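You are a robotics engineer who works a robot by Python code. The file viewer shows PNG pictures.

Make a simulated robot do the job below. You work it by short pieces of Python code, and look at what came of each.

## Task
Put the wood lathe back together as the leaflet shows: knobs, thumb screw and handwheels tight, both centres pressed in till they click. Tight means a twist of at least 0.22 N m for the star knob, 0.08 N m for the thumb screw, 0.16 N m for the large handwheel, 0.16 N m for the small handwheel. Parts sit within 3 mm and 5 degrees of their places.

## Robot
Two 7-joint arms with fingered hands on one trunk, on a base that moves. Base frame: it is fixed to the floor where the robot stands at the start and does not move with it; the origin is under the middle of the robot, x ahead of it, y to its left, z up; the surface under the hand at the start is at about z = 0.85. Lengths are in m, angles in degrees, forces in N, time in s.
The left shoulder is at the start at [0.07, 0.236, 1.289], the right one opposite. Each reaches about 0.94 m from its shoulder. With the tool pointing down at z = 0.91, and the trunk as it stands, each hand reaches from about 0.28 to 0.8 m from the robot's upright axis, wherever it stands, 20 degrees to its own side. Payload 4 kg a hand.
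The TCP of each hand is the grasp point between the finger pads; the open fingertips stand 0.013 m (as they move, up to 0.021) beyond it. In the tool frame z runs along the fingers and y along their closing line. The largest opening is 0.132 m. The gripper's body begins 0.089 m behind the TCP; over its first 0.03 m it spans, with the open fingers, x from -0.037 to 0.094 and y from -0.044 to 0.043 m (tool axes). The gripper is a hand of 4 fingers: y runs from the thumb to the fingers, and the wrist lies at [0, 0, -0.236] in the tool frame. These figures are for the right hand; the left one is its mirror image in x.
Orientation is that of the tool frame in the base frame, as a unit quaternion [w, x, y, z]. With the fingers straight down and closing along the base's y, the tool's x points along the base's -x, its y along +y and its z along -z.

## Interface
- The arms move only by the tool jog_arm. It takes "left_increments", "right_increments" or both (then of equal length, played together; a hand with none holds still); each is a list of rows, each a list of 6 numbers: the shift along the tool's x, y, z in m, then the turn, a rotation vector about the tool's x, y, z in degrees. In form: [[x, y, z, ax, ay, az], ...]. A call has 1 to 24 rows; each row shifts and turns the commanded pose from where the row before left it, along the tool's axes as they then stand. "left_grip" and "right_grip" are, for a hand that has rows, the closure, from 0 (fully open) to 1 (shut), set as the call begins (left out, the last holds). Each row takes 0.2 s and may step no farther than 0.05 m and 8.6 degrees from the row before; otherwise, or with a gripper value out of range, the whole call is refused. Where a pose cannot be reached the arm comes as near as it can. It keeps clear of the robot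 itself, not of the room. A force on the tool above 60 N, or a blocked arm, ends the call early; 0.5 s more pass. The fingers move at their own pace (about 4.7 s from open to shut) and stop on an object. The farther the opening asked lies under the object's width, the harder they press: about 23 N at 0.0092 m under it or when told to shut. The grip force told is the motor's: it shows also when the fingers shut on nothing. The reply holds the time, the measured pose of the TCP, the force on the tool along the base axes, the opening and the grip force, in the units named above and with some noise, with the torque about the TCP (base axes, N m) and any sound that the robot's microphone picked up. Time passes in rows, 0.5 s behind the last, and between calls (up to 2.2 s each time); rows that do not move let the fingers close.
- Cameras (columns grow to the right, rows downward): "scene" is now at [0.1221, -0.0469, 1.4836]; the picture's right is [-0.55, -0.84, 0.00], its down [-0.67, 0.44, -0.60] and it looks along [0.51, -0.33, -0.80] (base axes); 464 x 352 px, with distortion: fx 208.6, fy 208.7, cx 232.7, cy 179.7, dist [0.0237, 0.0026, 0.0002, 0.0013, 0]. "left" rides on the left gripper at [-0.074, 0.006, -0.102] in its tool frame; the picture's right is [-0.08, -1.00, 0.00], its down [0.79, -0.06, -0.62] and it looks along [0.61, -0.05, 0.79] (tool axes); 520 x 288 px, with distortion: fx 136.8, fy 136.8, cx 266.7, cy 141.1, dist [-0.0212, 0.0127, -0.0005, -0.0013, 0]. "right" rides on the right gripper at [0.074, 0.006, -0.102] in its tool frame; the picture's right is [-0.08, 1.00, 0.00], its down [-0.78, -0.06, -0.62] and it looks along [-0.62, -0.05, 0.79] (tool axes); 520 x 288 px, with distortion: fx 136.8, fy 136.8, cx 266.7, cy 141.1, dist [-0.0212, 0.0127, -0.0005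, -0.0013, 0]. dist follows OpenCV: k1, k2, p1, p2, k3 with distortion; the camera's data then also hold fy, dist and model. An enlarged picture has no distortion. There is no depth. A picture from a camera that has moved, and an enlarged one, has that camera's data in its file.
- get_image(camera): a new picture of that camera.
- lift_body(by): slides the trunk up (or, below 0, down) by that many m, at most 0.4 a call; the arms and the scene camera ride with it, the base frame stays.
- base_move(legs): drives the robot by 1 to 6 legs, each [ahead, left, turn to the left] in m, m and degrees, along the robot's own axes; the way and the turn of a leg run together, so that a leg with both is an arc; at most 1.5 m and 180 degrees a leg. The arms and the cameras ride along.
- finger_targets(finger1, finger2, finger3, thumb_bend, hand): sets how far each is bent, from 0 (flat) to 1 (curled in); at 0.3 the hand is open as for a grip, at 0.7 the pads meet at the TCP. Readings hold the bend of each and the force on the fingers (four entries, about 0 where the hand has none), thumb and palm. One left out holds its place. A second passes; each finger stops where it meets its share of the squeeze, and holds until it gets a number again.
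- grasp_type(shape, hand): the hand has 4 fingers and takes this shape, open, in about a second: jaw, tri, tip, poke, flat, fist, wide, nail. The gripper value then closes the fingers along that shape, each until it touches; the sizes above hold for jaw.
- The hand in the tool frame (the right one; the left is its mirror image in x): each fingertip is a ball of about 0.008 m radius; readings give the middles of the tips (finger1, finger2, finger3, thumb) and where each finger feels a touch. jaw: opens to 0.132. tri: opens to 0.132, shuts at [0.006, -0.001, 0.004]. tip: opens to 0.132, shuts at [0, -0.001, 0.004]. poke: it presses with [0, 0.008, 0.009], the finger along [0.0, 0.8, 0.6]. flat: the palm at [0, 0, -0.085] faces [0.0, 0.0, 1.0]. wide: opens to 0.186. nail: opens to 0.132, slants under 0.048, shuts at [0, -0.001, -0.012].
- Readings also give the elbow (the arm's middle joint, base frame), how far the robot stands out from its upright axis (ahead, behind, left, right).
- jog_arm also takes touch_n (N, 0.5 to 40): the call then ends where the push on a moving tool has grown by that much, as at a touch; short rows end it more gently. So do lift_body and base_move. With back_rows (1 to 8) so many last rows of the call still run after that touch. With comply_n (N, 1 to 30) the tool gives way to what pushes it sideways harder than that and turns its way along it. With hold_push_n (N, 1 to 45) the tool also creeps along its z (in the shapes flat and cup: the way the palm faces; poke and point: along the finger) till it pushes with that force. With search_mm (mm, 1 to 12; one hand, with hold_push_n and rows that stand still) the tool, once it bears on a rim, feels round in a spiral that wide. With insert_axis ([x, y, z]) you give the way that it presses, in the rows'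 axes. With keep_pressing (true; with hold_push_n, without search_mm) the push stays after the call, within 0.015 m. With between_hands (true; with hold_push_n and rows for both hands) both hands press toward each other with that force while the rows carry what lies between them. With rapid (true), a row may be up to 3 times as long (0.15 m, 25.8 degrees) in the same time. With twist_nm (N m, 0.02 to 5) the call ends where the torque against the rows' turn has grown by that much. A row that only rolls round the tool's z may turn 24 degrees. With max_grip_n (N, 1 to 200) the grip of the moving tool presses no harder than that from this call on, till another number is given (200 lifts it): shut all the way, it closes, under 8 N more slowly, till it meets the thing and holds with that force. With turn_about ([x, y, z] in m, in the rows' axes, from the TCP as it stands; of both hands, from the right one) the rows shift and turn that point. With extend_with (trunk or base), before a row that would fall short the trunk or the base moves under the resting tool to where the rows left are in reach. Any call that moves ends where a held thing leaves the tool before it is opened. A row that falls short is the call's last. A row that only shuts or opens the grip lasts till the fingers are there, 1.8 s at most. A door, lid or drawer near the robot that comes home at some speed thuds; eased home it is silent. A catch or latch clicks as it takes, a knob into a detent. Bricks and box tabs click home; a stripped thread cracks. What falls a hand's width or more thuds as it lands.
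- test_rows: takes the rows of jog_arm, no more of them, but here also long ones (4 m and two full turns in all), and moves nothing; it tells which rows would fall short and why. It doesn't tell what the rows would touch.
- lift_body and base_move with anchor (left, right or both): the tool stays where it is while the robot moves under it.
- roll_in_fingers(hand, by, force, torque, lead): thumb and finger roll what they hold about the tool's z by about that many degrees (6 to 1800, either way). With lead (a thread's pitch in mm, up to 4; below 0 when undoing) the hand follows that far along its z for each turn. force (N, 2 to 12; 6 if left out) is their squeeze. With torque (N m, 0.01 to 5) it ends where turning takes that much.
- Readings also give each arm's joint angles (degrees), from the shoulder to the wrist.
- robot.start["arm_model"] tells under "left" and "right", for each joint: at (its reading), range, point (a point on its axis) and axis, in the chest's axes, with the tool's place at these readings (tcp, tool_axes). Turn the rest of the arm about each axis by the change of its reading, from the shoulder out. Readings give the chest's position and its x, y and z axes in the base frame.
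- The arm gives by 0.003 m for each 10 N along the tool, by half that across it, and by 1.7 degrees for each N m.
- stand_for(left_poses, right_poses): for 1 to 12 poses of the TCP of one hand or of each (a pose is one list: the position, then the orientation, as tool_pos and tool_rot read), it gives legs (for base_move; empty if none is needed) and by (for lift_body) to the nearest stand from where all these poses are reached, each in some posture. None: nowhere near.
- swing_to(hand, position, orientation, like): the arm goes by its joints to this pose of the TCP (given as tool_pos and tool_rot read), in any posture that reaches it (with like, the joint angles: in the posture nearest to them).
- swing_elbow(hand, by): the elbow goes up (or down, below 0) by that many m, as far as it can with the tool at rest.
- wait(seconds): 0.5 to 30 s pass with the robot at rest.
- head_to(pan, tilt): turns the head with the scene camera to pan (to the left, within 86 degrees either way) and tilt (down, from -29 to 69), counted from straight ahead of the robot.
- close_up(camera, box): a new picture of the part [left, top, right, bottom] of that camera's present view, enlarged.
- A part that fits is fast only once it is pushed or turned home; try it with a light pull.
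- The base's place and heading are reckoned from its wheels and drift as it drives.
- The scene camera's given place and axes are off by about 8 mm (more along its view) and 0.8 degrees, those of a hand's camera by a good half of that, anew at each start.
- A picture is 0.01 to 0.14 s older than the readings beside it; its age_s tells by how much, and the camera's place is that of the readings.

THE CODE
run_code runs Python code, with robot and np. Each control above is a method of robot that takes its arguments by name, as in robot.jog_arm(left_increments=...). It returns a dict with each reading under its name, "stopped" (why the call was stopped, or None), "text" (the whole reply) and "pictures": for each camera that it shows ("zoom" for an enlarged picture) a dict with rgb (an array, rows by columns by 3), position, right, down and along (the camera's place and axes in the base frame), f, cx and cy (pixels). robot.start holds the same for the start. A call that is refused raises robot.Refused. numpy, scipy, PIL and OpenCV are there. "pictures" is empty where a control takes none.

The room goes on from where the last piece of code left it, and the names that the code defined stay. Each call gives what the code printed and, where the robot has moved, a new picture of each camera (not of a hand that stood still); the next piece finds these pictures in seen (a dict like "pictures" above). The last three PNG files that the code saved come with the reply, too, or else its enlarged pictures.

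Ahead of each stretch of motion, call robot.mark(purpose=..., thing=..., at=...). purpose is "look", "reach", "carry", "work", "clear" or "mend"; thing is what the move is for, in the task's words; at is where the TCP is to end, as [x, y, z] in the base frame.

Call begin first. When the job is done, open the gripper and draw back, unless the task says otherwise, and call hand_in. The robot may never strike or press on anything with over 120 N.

Request:
begin()

```text
The code runs in /workdir/runs/start0.
time_s: 0.0
left_tool_pos: [0.4845, -0.0319, 1.2212]
left_tool_rot: [-0.001, 0.0, 1.0, 0.0]
left_wrist_force: [-0.5, -0.1, -0.3]
left_moment: [-0.01, -0.01, -0.01]
left_width: 0.1321
left_grip_force: 0.1
left_shape: jaw
left_bend: [0.3, 0.3, 0.3, 0.3]
left_finger forces: [0.0, 0.0, 0.0, 0.1, 0.1, 0.0]
left_fingertips: [[-0.0227, 0.0744, 0.0041], [0.0005, 0.0739, 0.005], [0.0225, 0.0732, 0.0051], [-0.0004, -0.0761, 0.0043]]
left_joint angles: [140.5, 1.9, -114.7, 89.1, -68.6, 50.7, -94.3]
left_elbow: [0.2986, 0.2213, 1.5493]
right_tool_pos: [0.4519, -0.5052, 1.1911]
right_tool_rot: [-0.002, 0.0, 1.0, 0.0]
right_wrist_force: [0.3, -0.2, 0.2]
right_moment: [0.02, 0.0, 0.0]
right_width: 0.1322
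right_grip_force: 0.1
right_shape: jaw
right_bend: [0.3, 0.3, 0.3, 0.3]
right_finger forces: [0.0, 0.0, 0.0, 0.1, 0.0, 0.1]
right_fingertips: [[0.023, 0.0737, 0.0055], [0.0, 0.0739, 0.0043], [-0.0232, 0.0744, 0.005], [-0.0006, -0.0759, 0.0034]]
right_joint angles: [-11.4, 135.6, 5.6, 97.5, -72.5, 42.6, 21.5]
right_elbow: [0.1491, -0.476, 1.5262]
trunk travel left (down, up): [-0.768, 0.172]
robot x, y, heading: [0.0005, 0.0017, 0.1]
stands out: [0.585, 0.288, 0.303, 0.592]
chest position: [0.0039, -0.002, 1.2891]
chest axes: [[1.0, 0.0, -0.003], [0.0, 1.0, 0.0018], [0.003, -0.0018, 1.0]]
head pan, tilt: [-33.2, 52.7]
at 0 s; pictures: scene, right, left
```

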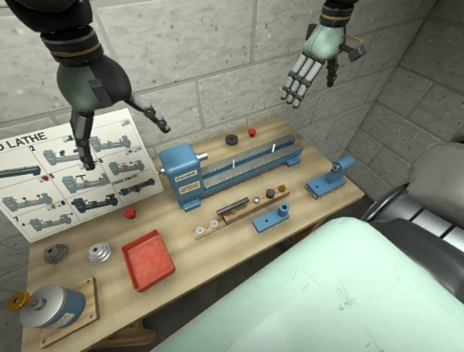

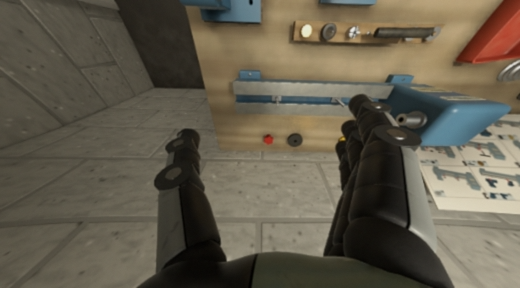

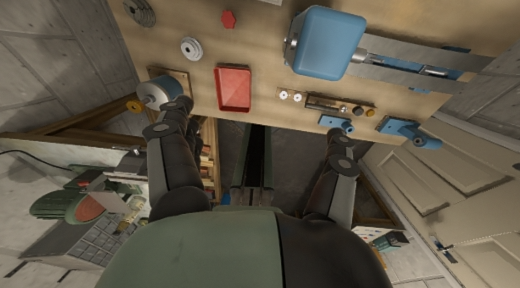

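```python
from PIL import Image
import os
print(os.getcwd())
def save(p,name,scale=1):
    im=Image.fromarray(p['rgb'] if isinstance(p,dict) else p)
    if scale!=1: im=im.resize((int(im.width*scale),int(im.height*scale)),Image.LANCZOS)
    im.save(name)
def cu(cam,box,name=None):
    r=robot.close_up(camera=cam,box=box)
    p=r['pictures']['zoom']
    if name: save(p,name)
    return p
p=cu('scene',[0,115,170,245],'a.png')
print({k:(v if k!='rgb' else v.shape) for k,v in p.items()})
p=cu('scene',[150,115,370,260],'b.png')
p=cu('scene',[0,200,200,350],'c.png')
print(robot.start.keys())
print(robot.start['arm_model'])
```

```text
/workdir/runs/start0
{'position': array([ 0.1221, -0.0469,  1.4836]), 'right': array([-5.476e-01, -8.368e-01,  1.000e-04]), 'down': array([-0.6671,  0.4364, -0.6037]), 'along': array([ 0.5051, -0.3307, -0.7972]), 'f': 571.0, 'cx': 627.5, 'cy': 176.3, 'age_s': 0.035, 'rgb': (354, 464, 3)}
dict_keys(['stopped', 'text', 'time_s', 'left_tool_pos', 'left_tool_rot', 'left_wrist_force', 'left_moment', 'left_width', 'left_grip_force', 'left_shape', 'left_bend', 'left_finger forces', 'left_fingertips', 'left_joint angles', 'left_elbow', 'right_tool_pos', 'right_tool_rot', 'right_wrist_force', 'right_moment', 'right_width', 'right_grip_force', 'right_shape', 'right_bend', 'right_finger forces', 'right_fingertips', 'right_joint angles', 'right_elbow', 'trunk travel left (down, up)', 'robot x, y, heading', 'stands out', 'chest position', 'chest axes', 'head pan, tilt', 'pictures', 'arm_model'])
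{'left': {'at': [140.53, 1.95, -114.66, 89.12, -68.62, 50.71, -94.29], 'range': [[-66.0, 170.0], [-23.0, 147.0], [-147.0, 147.0], [2.0, 144.0], [-84.0, 84.0], [-115.0, 115.0], [-172.0, 172.0]], 'point': [[0.0661, 0.1646, 0.0002], [0.0661, 0.2378, 0.0001], [0.1321, 0.2415, 0.0806], [0.2968, 0.2216, 0.2612], [0.4151, -0.0313, 0.222], [0.4759, -0.0269, 0.1726], [0.4762, -0.027, 0.1176]], 'axis': [[0.0, -1.0, 0.0018], [-0.7739, 0.0011, 0.6333], [-0.633, -0.0353, -0.7734], [0.6944, 0.4159, -0.5873], [-0.6276, -0.0492, -0.7769], [-0.0747, 0.9972, -0.0029], [-0.0049, 0.0025, 1.0]], 'slides': [False, False, False, False, False, False, False], 'tcp': [0.4771, -0.0275, -0.0637], 'tool_axes': [[-1.0, 0.0, -0.0049], [0.0, 1.0, -0.0025], [0.0049, -0.0025, -1.0]]}, 'right': {'at': [-11.4, 135.59, 5.63, 97.47, -72.52, 42.56, 21.51], 'range': [[-66.0, 170.0], [-23.0, 147.0], [-147.0, 147.0], [2.0, 144.0], [-84.0, 84.0], [-115.0, 115.0], [-172.0, 172.0]], 'point': [[0.0661, -0.1599, 0.0008], [0.0661, -0.2332, 0.0009], [0.0806, -0.306, 0.074], [0.1455, -0.4737, 0.2407], [0.4237, -0.4503, 0.2013], [0.4434, -0.4998, 0.1438], [0.4437, -0.4999, 0.0888]], 'axis': [[0.0, -1.0, 0.0018], [-0.9809, 0.0004, 0.1947], [0.1391, -0.6986, 0.7019], [0.0394, 0.7121, 0.7009], [0.2666, -0.6836, 0.6795], [0.9304, 0.3666, 0.0038], [0.005, -0.0026, -1.0]], 'slides': [False, False, False, False, False, False, False], 'tcp': [0.4446, -0.5004, -0.0926], 'tool_axes': [[-1.0, 0.0001, -0.005], [0.0001, 1.0, -0.0026], [0.005, -0.0026, -1.0]]}}
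at 0 s; pictures: a.png, b.png, c.png
```

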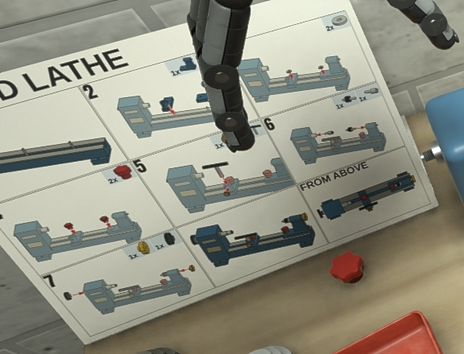

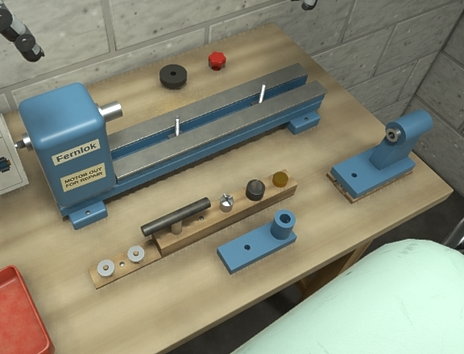

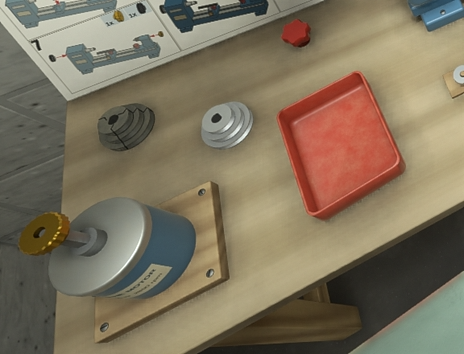

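```python
def cus(cam,box,name,scale=2):
    p=cu(cam,box); save(p,name,scale); return p
cus('scene',[20,130,95,187],'a.png')
cus('scene',[80,115,155,172],'b.png')
cus('scene',[0,165,75,222],'c.png')
```

```text
at 0 s; pictures: a.png, b.png, c.png
```

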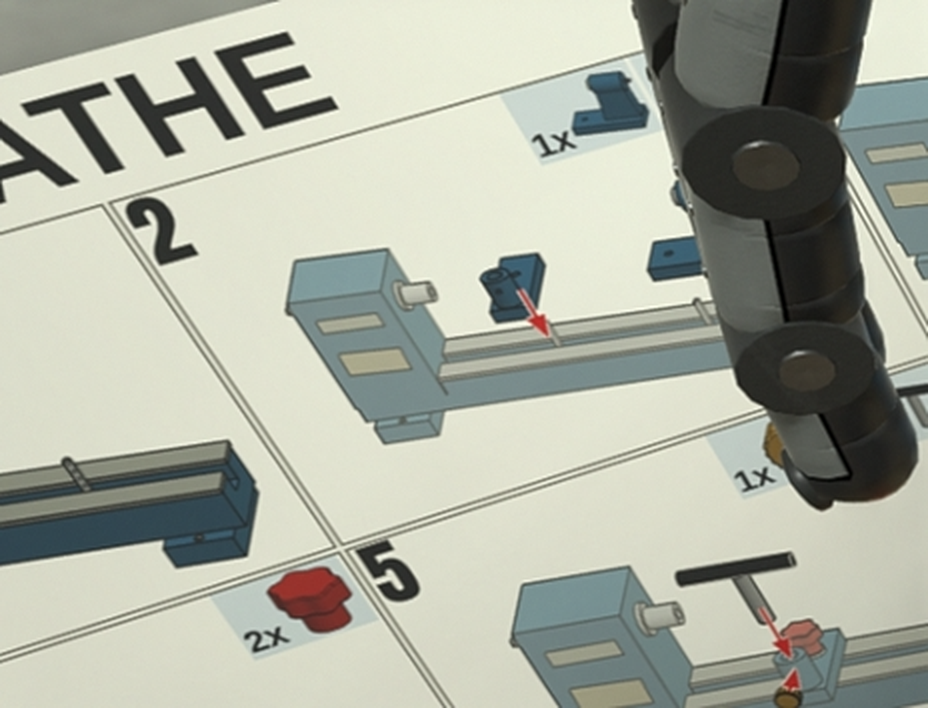

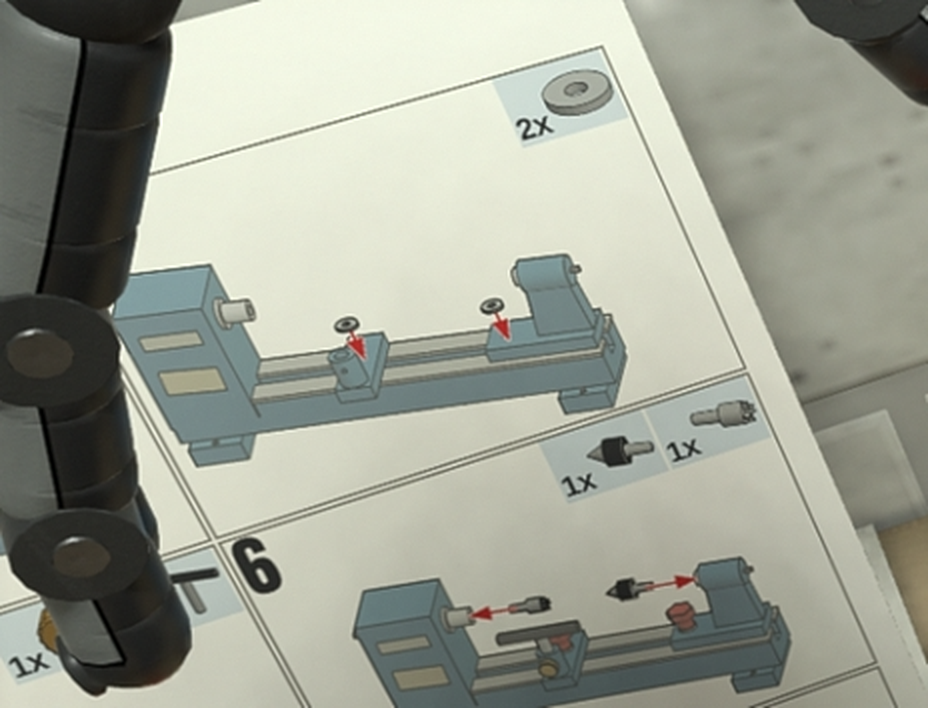

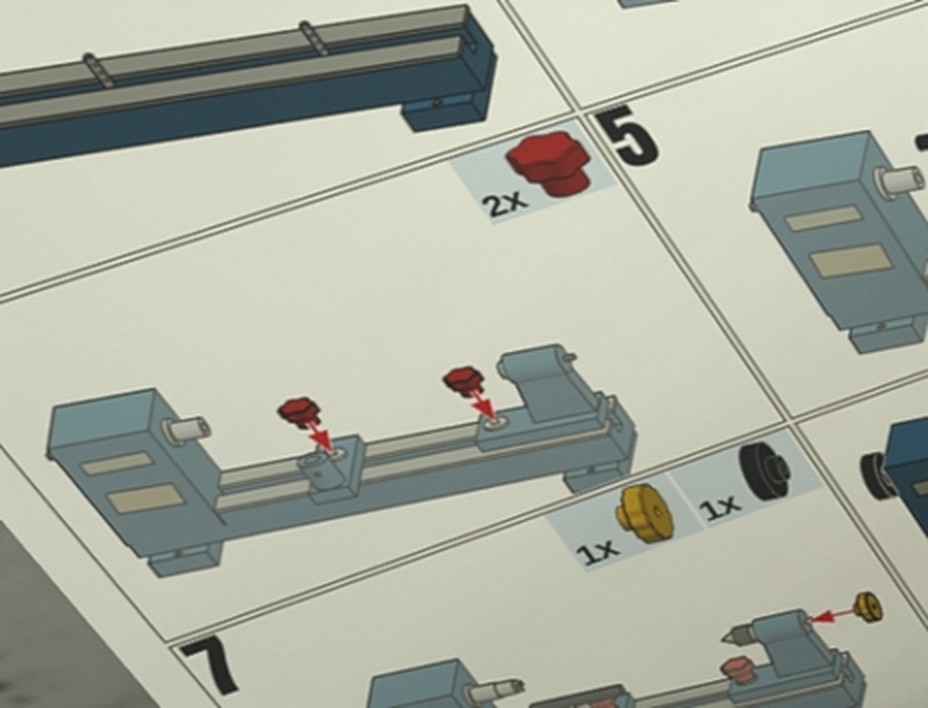

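```python
cus('scene',[50,155,125,212],'a.png')
cus('scene',[95,145,170,202],'b.png')
cus('scene',[10,188,85,245],'c.png')
```

```text
at 0 s; pictures: a.png, b.png, c.png
```

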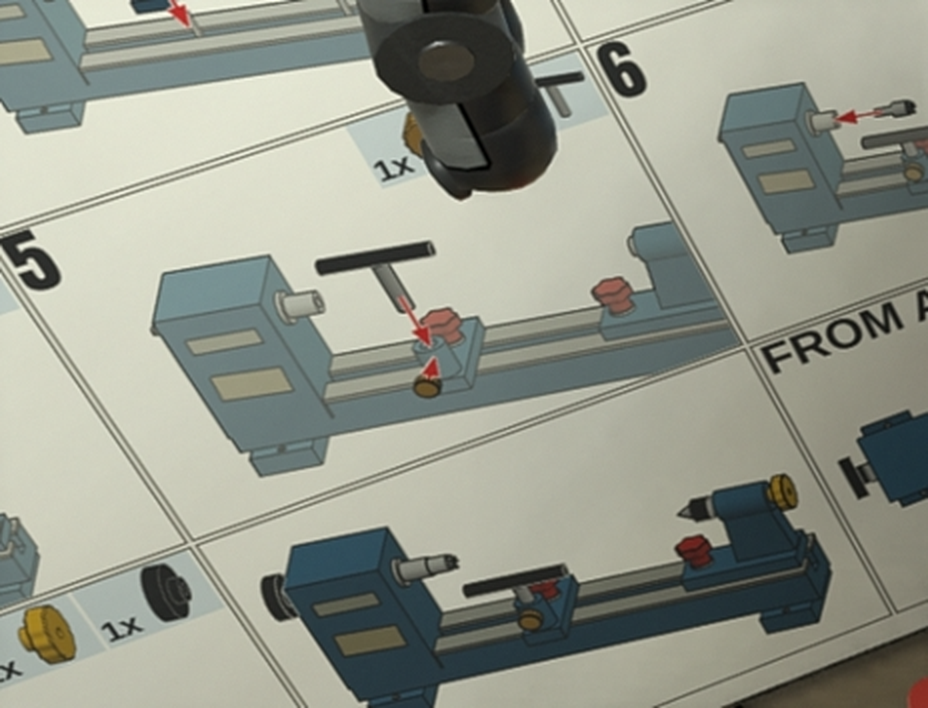

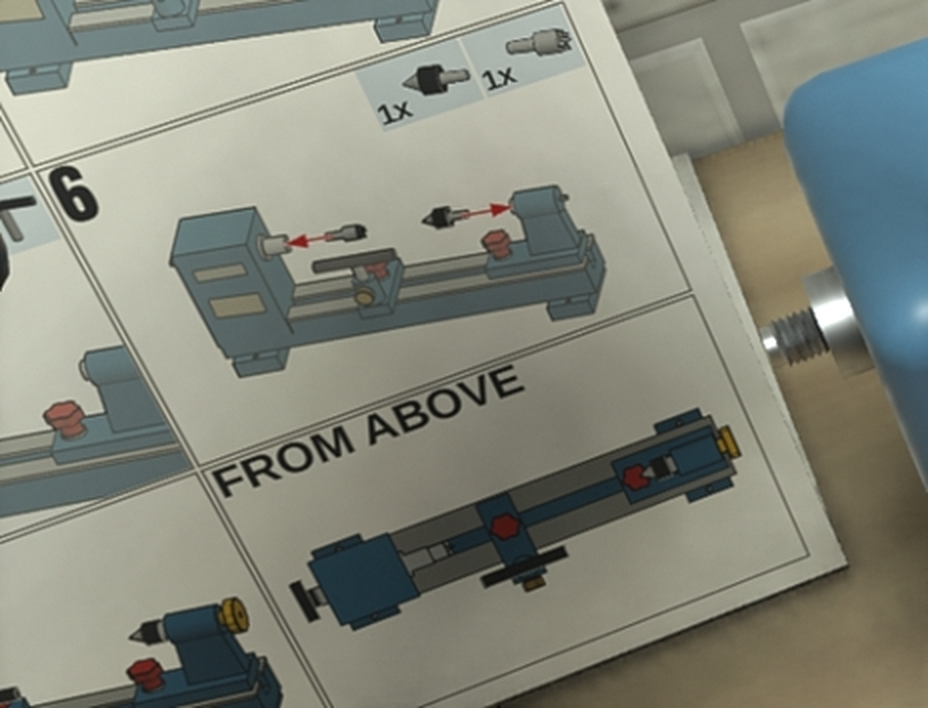

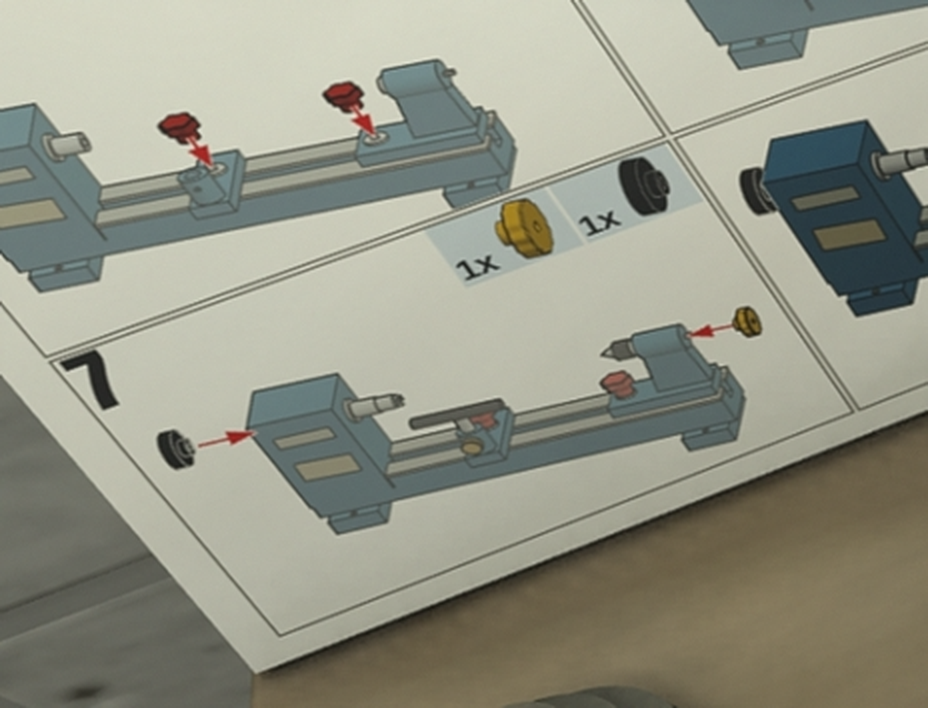

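```python
cus('right',[220,60,400,180],'a.png')
cus('right',[280,0,460,100],'b.png')
cus('left',[270,0,470,160],'c.png')
```

```text
at 0 s; pictures: a.png, b.png, c.png
```

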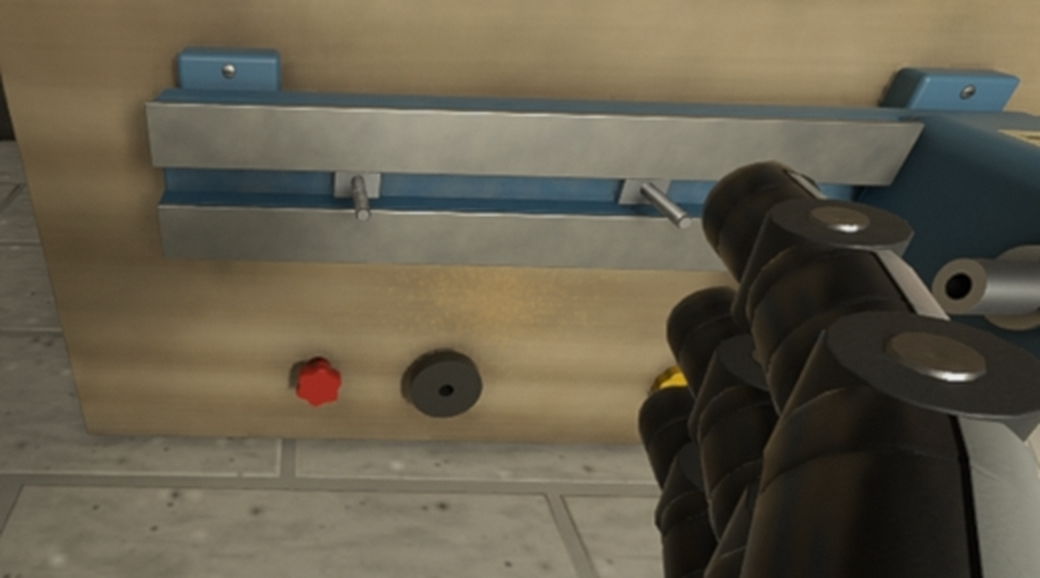

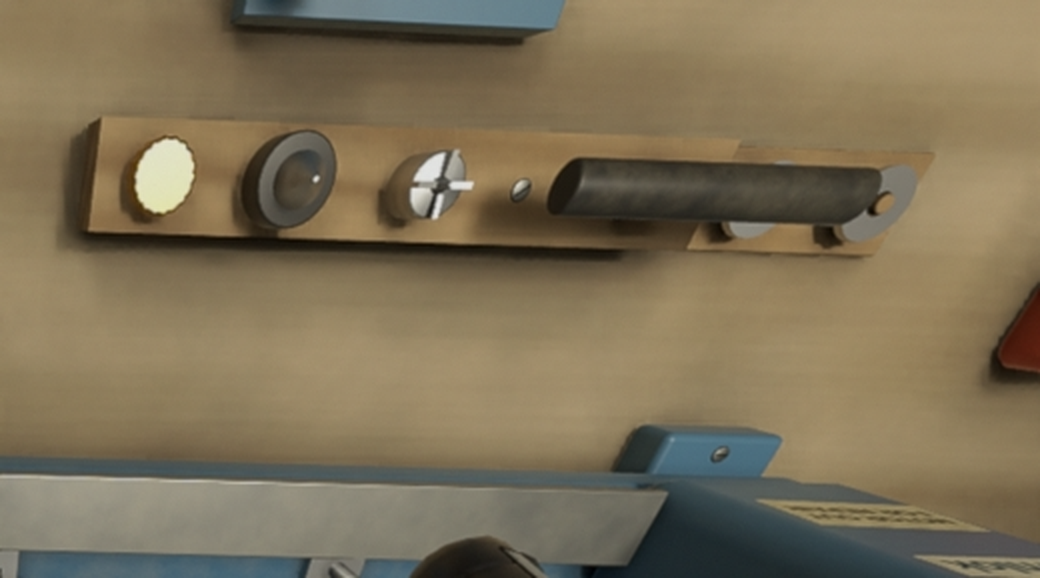

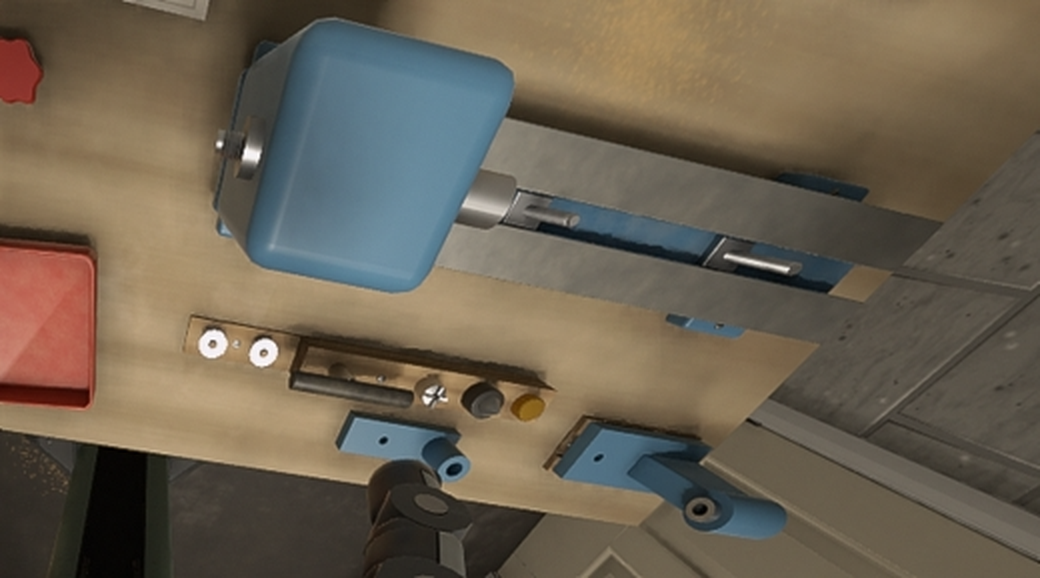

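```python
cus('scene',[188,185,268,245],'a.png')
cus('scene',[240,175,320,235],'b.png')
cus('scene',[290,145,370,205],'c.png')
```

```text
at 0 s; pictures: a.png, b.png, c.png
```

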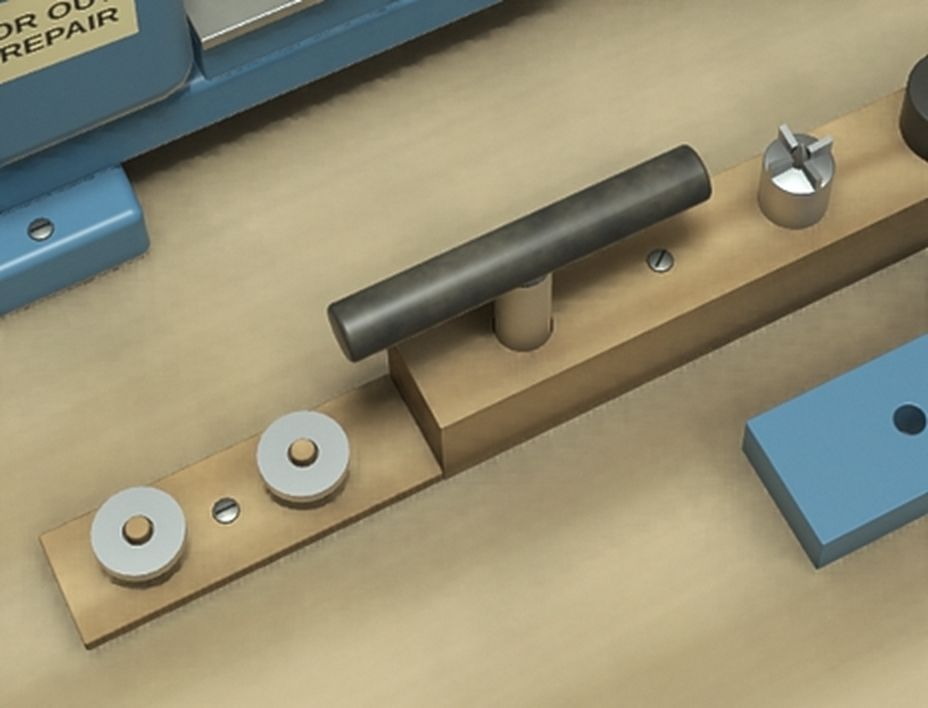

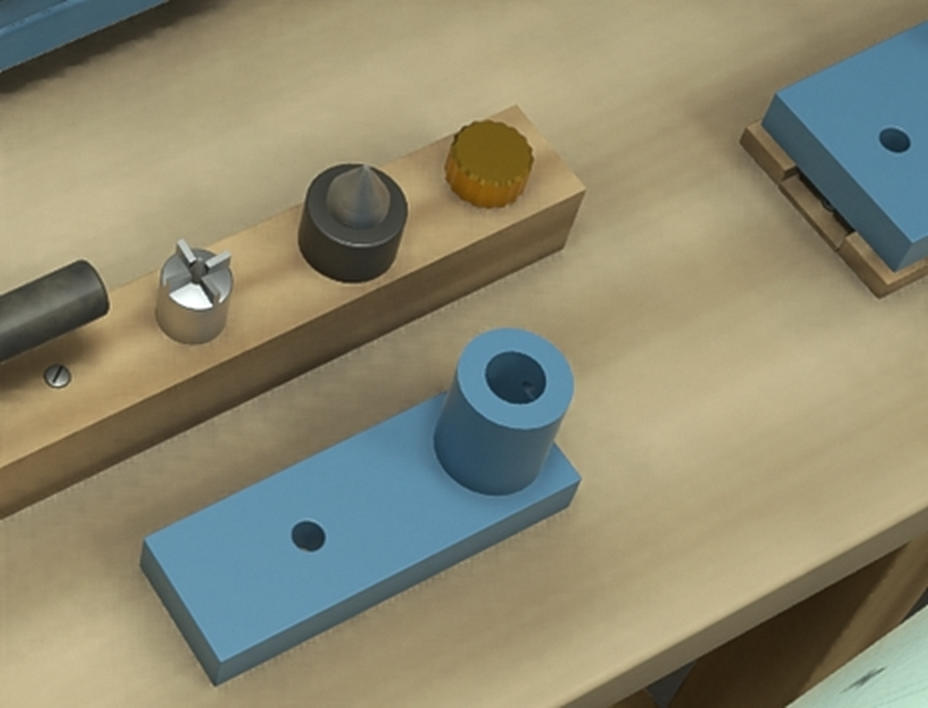

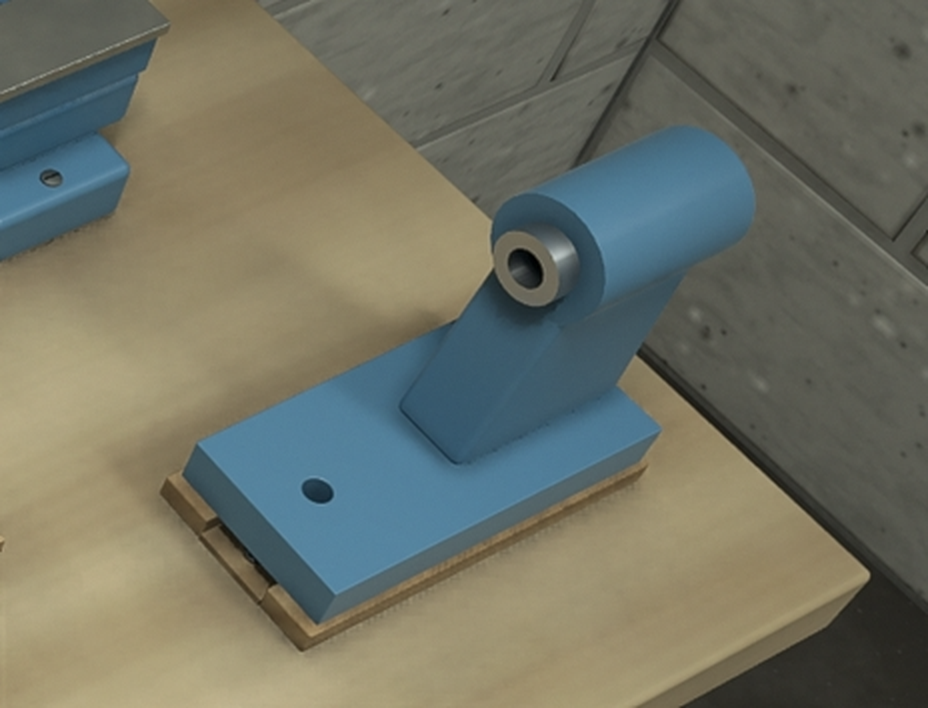

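```python
import pickle, cv2
from scipy.spatial.transform import Rotation as Rot
from scipy.optimize import least_squares
np.set_printoptions(precision=4,suppress=True,linewidth=160)
PIC={}
STATE=dict(robot.start)
def shot(key,cam,box,scale=2,fn=None):
    r=robot.close_up(camera=cam,box=[int(b) for b in box])
    p=dict(r['pictures']['zoom']); p['cam']=cam
    im=Image.fromarray(p['rgb']); im=im.resize((int(im.width*scale),int(im.height*scale)),Image.LANCZOS)
    p['rgb']=np.array(im); p['f']*=scale; p['cx']=(p['cx']+.5)*scale-.5; p['cy']=(p['cy']+.5)*scale-.5
    p['state']={k:v for k,v in STATE.items() if k not in('pictures','arm_model','text')}
    PIC[key]=p
    im.save(fn or key+'.png')
    return p
def ray(p,u,v):
    d=np.array(p['right'])*(u-p['cx'])/p['f']+np.array(p['down'])*(v-p['cy'])/p['f']+np.array(p['along'])
    return np.array(p['position']),d/np.linalg.norm(d)
def hit(p,u,v,z):
    o,d=ray(p,u,v); return o+d*(z-o[2])/d[2]
r=robot.close_up(camera='scene',box=[0,0,100,100]); print(r.keys()); print(r['text'])
shot('s0a','scene',[188,185,268,245]); shot('s0b','scene',[240,175,320,235]); shot('s0c','scene',[290,145,370,205])
shot('r0a','right',[220,60,400,180]); shot('r0b','right',[280,0,460,100]); shot('l0a','left',[270,0,470,160])
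shot('s0d','scene',[150,135,230,195]); shot('s0e','scene',[215,120,305,188]); shot('s0f','scene',[105,180,205,255])
for k in ['s0a','r0a','l0a']:
    print({kk:v for kk,v in PIC[k].items() if kk not in('rgb','state')})
```

```text
dict_keys(['stopped', 'text', '3.63 times; it has an f, cx and cy of its own', 'pictures'])
3.63 times; it has an f, cx and cy of its own
{'position': array([ 0.1221, -0.0469,  1.4836]), 'right': array([-0.5476, -0.8368,  0.0001]), 'down': array([-0.6671,  0.4364, -0.6037]), 'along': array([ 0.5051, -0.3307, -0.7972]), 'f': 2421.4, 'cx': 519.1, 'cy': -53.9, 'age_s': 0.035, 'cam': 'scene'}
{'position': array([ 0.3783, -0.4989,  1.2939]), 'right': array([0.0771, 0.997 , 0.0021]), 'down': array([ 0.7855, -0.062 ,  0.6157]), 'along': array([ 0.6139, -0.0459, -0.788 ]), 'f': 652.8, 'cx': 310.3, 'cy': 390.1, 'age_s': 0.025, 'cam': 'right'}
{'position': array([ 0.5583, -0.0267,  1.3249]), 'right': array([ 0.0794, -0.9968, -0.0004]), 'down': array([-0.7837, -0.0627,  0.618 ]), 'along': array([-0.616 , -0.0488, -0.7861]), 'f': 490.8, 'cx': 152.9, 'cy': 509.5, 'age_s': 0.048, 'cam': 'left'}
at 0 s; pictures: s0d.png, s0e.png, s0f.png
```

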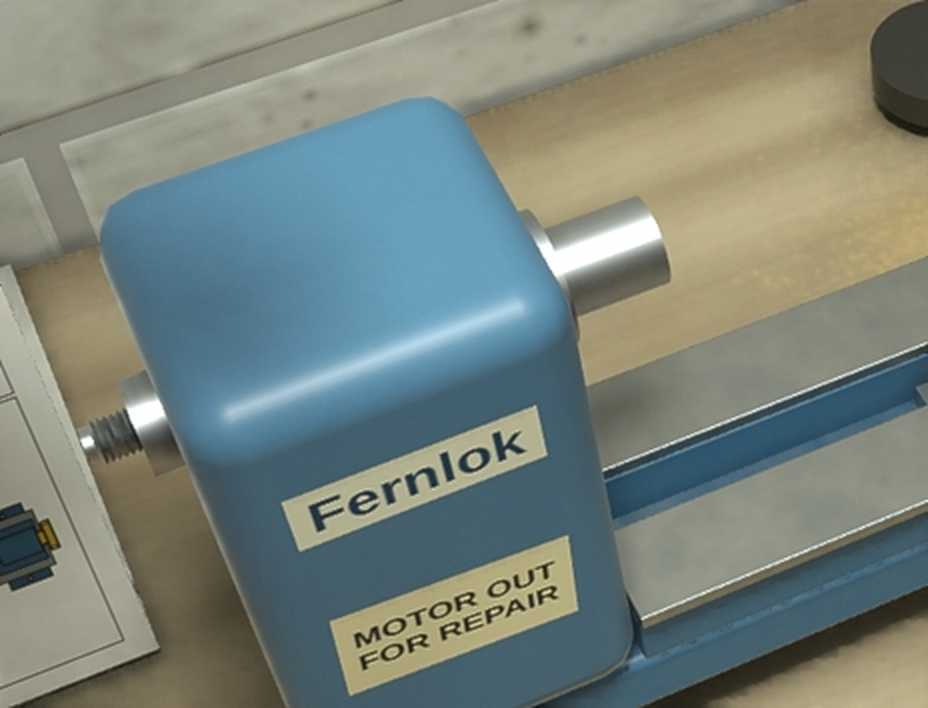

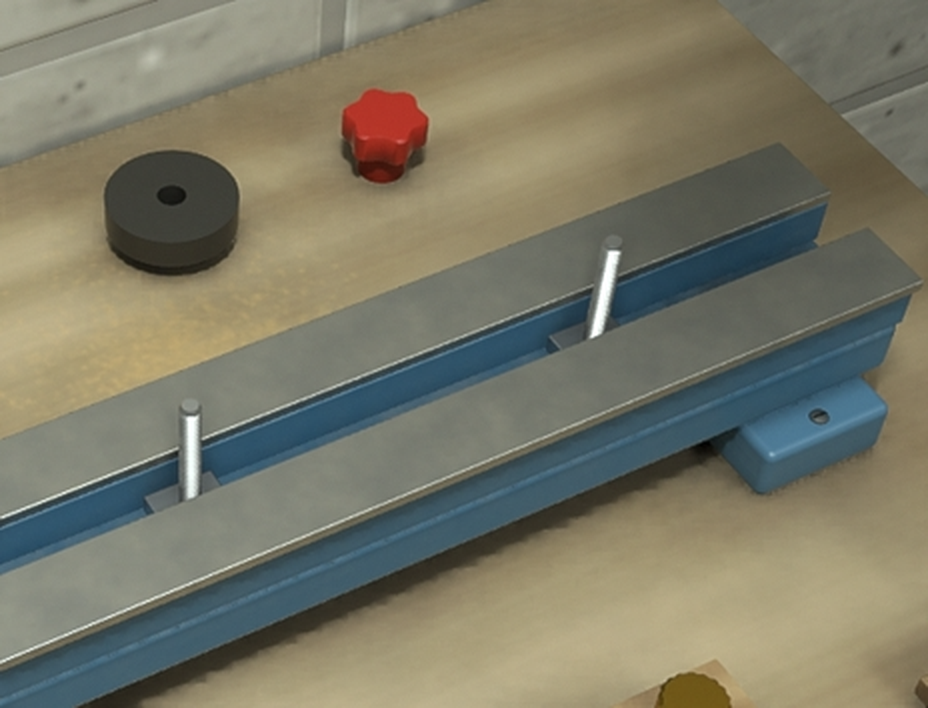

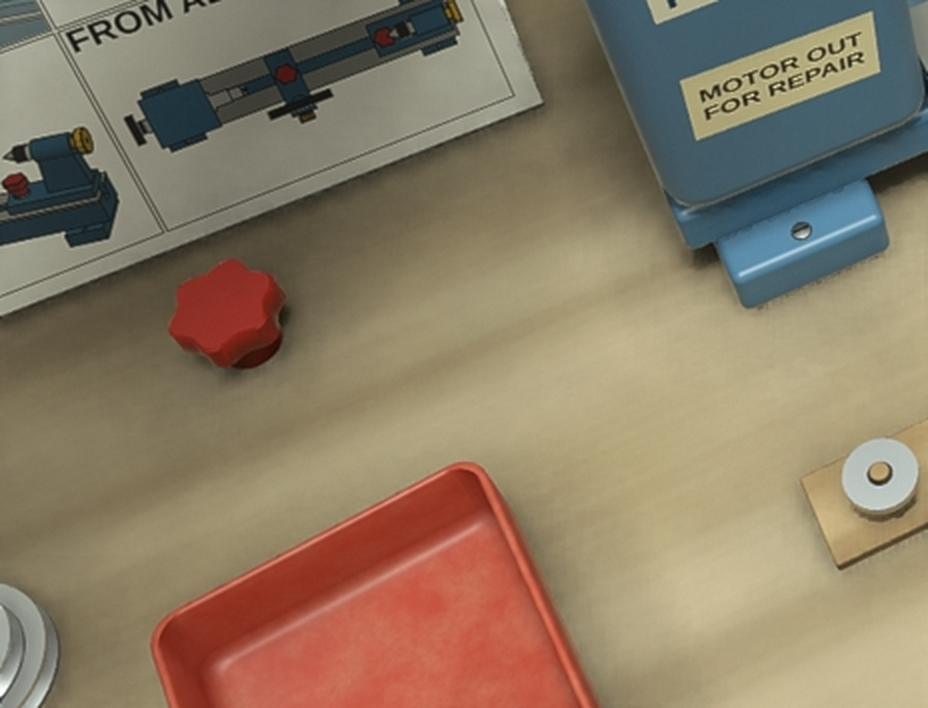

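```python
shot('r0c','right',[226,64,316,114]); shot('r0d','right',[286,8,376,58]); shot('r0e','right',[255,85,365,155])
```

```text
at 0 s; pictures: r0c.png, r0d.png, r0e.png
```

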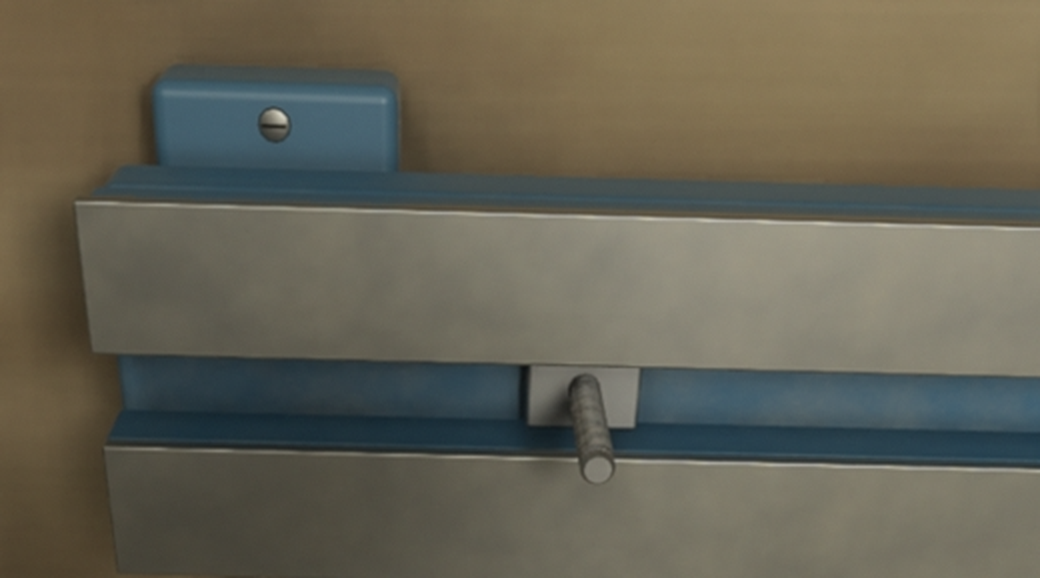

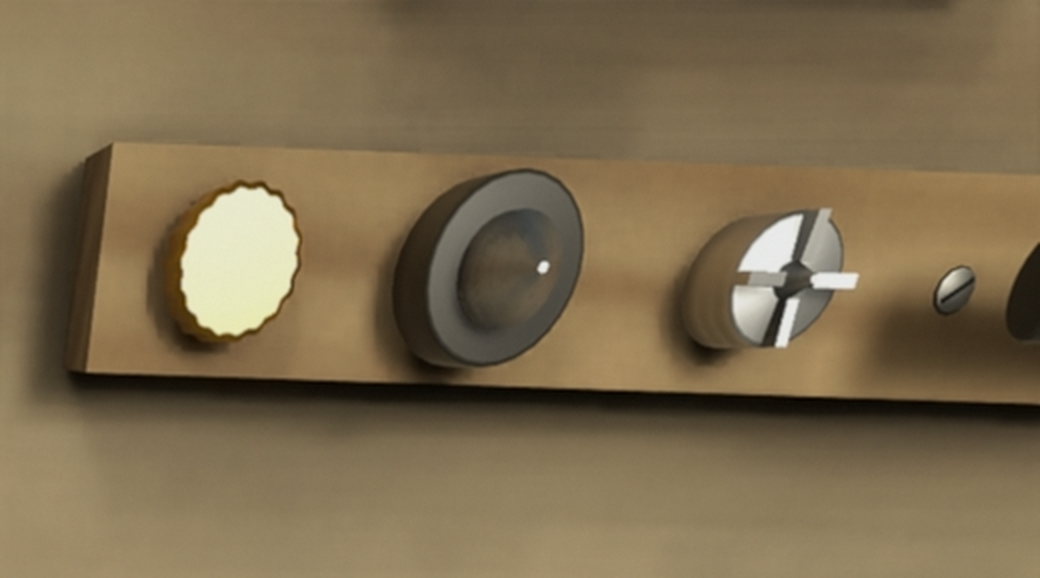

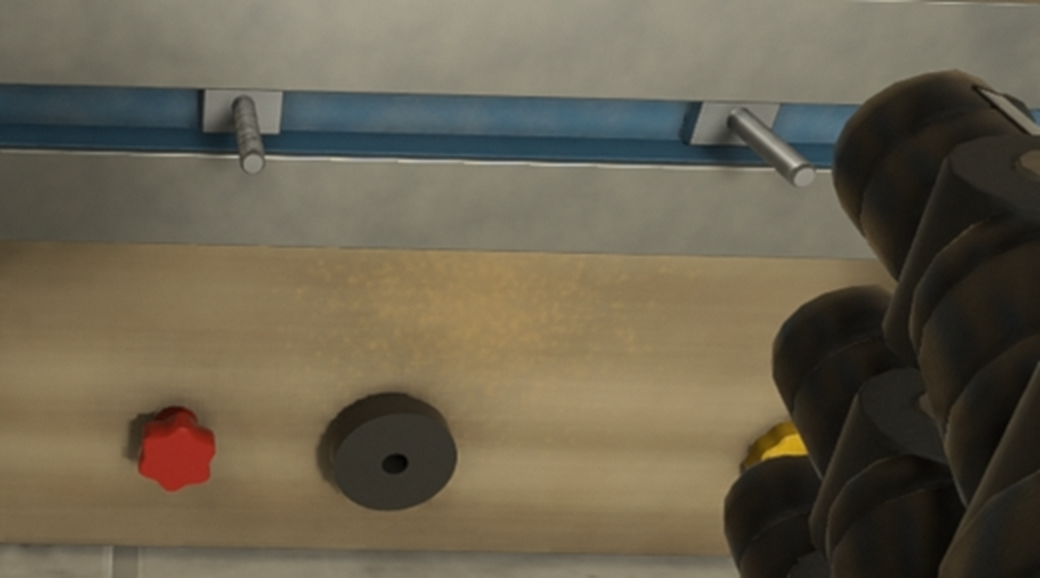

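```python
shot('l0b','left',[272,84,362,134]); shot('l0c','left',[345,100,450,158]); shot('l0d','left',[345,42,470,110])
```

```text
at 0 s; pictures: l0b.png, l0c.png, l0d.png
```

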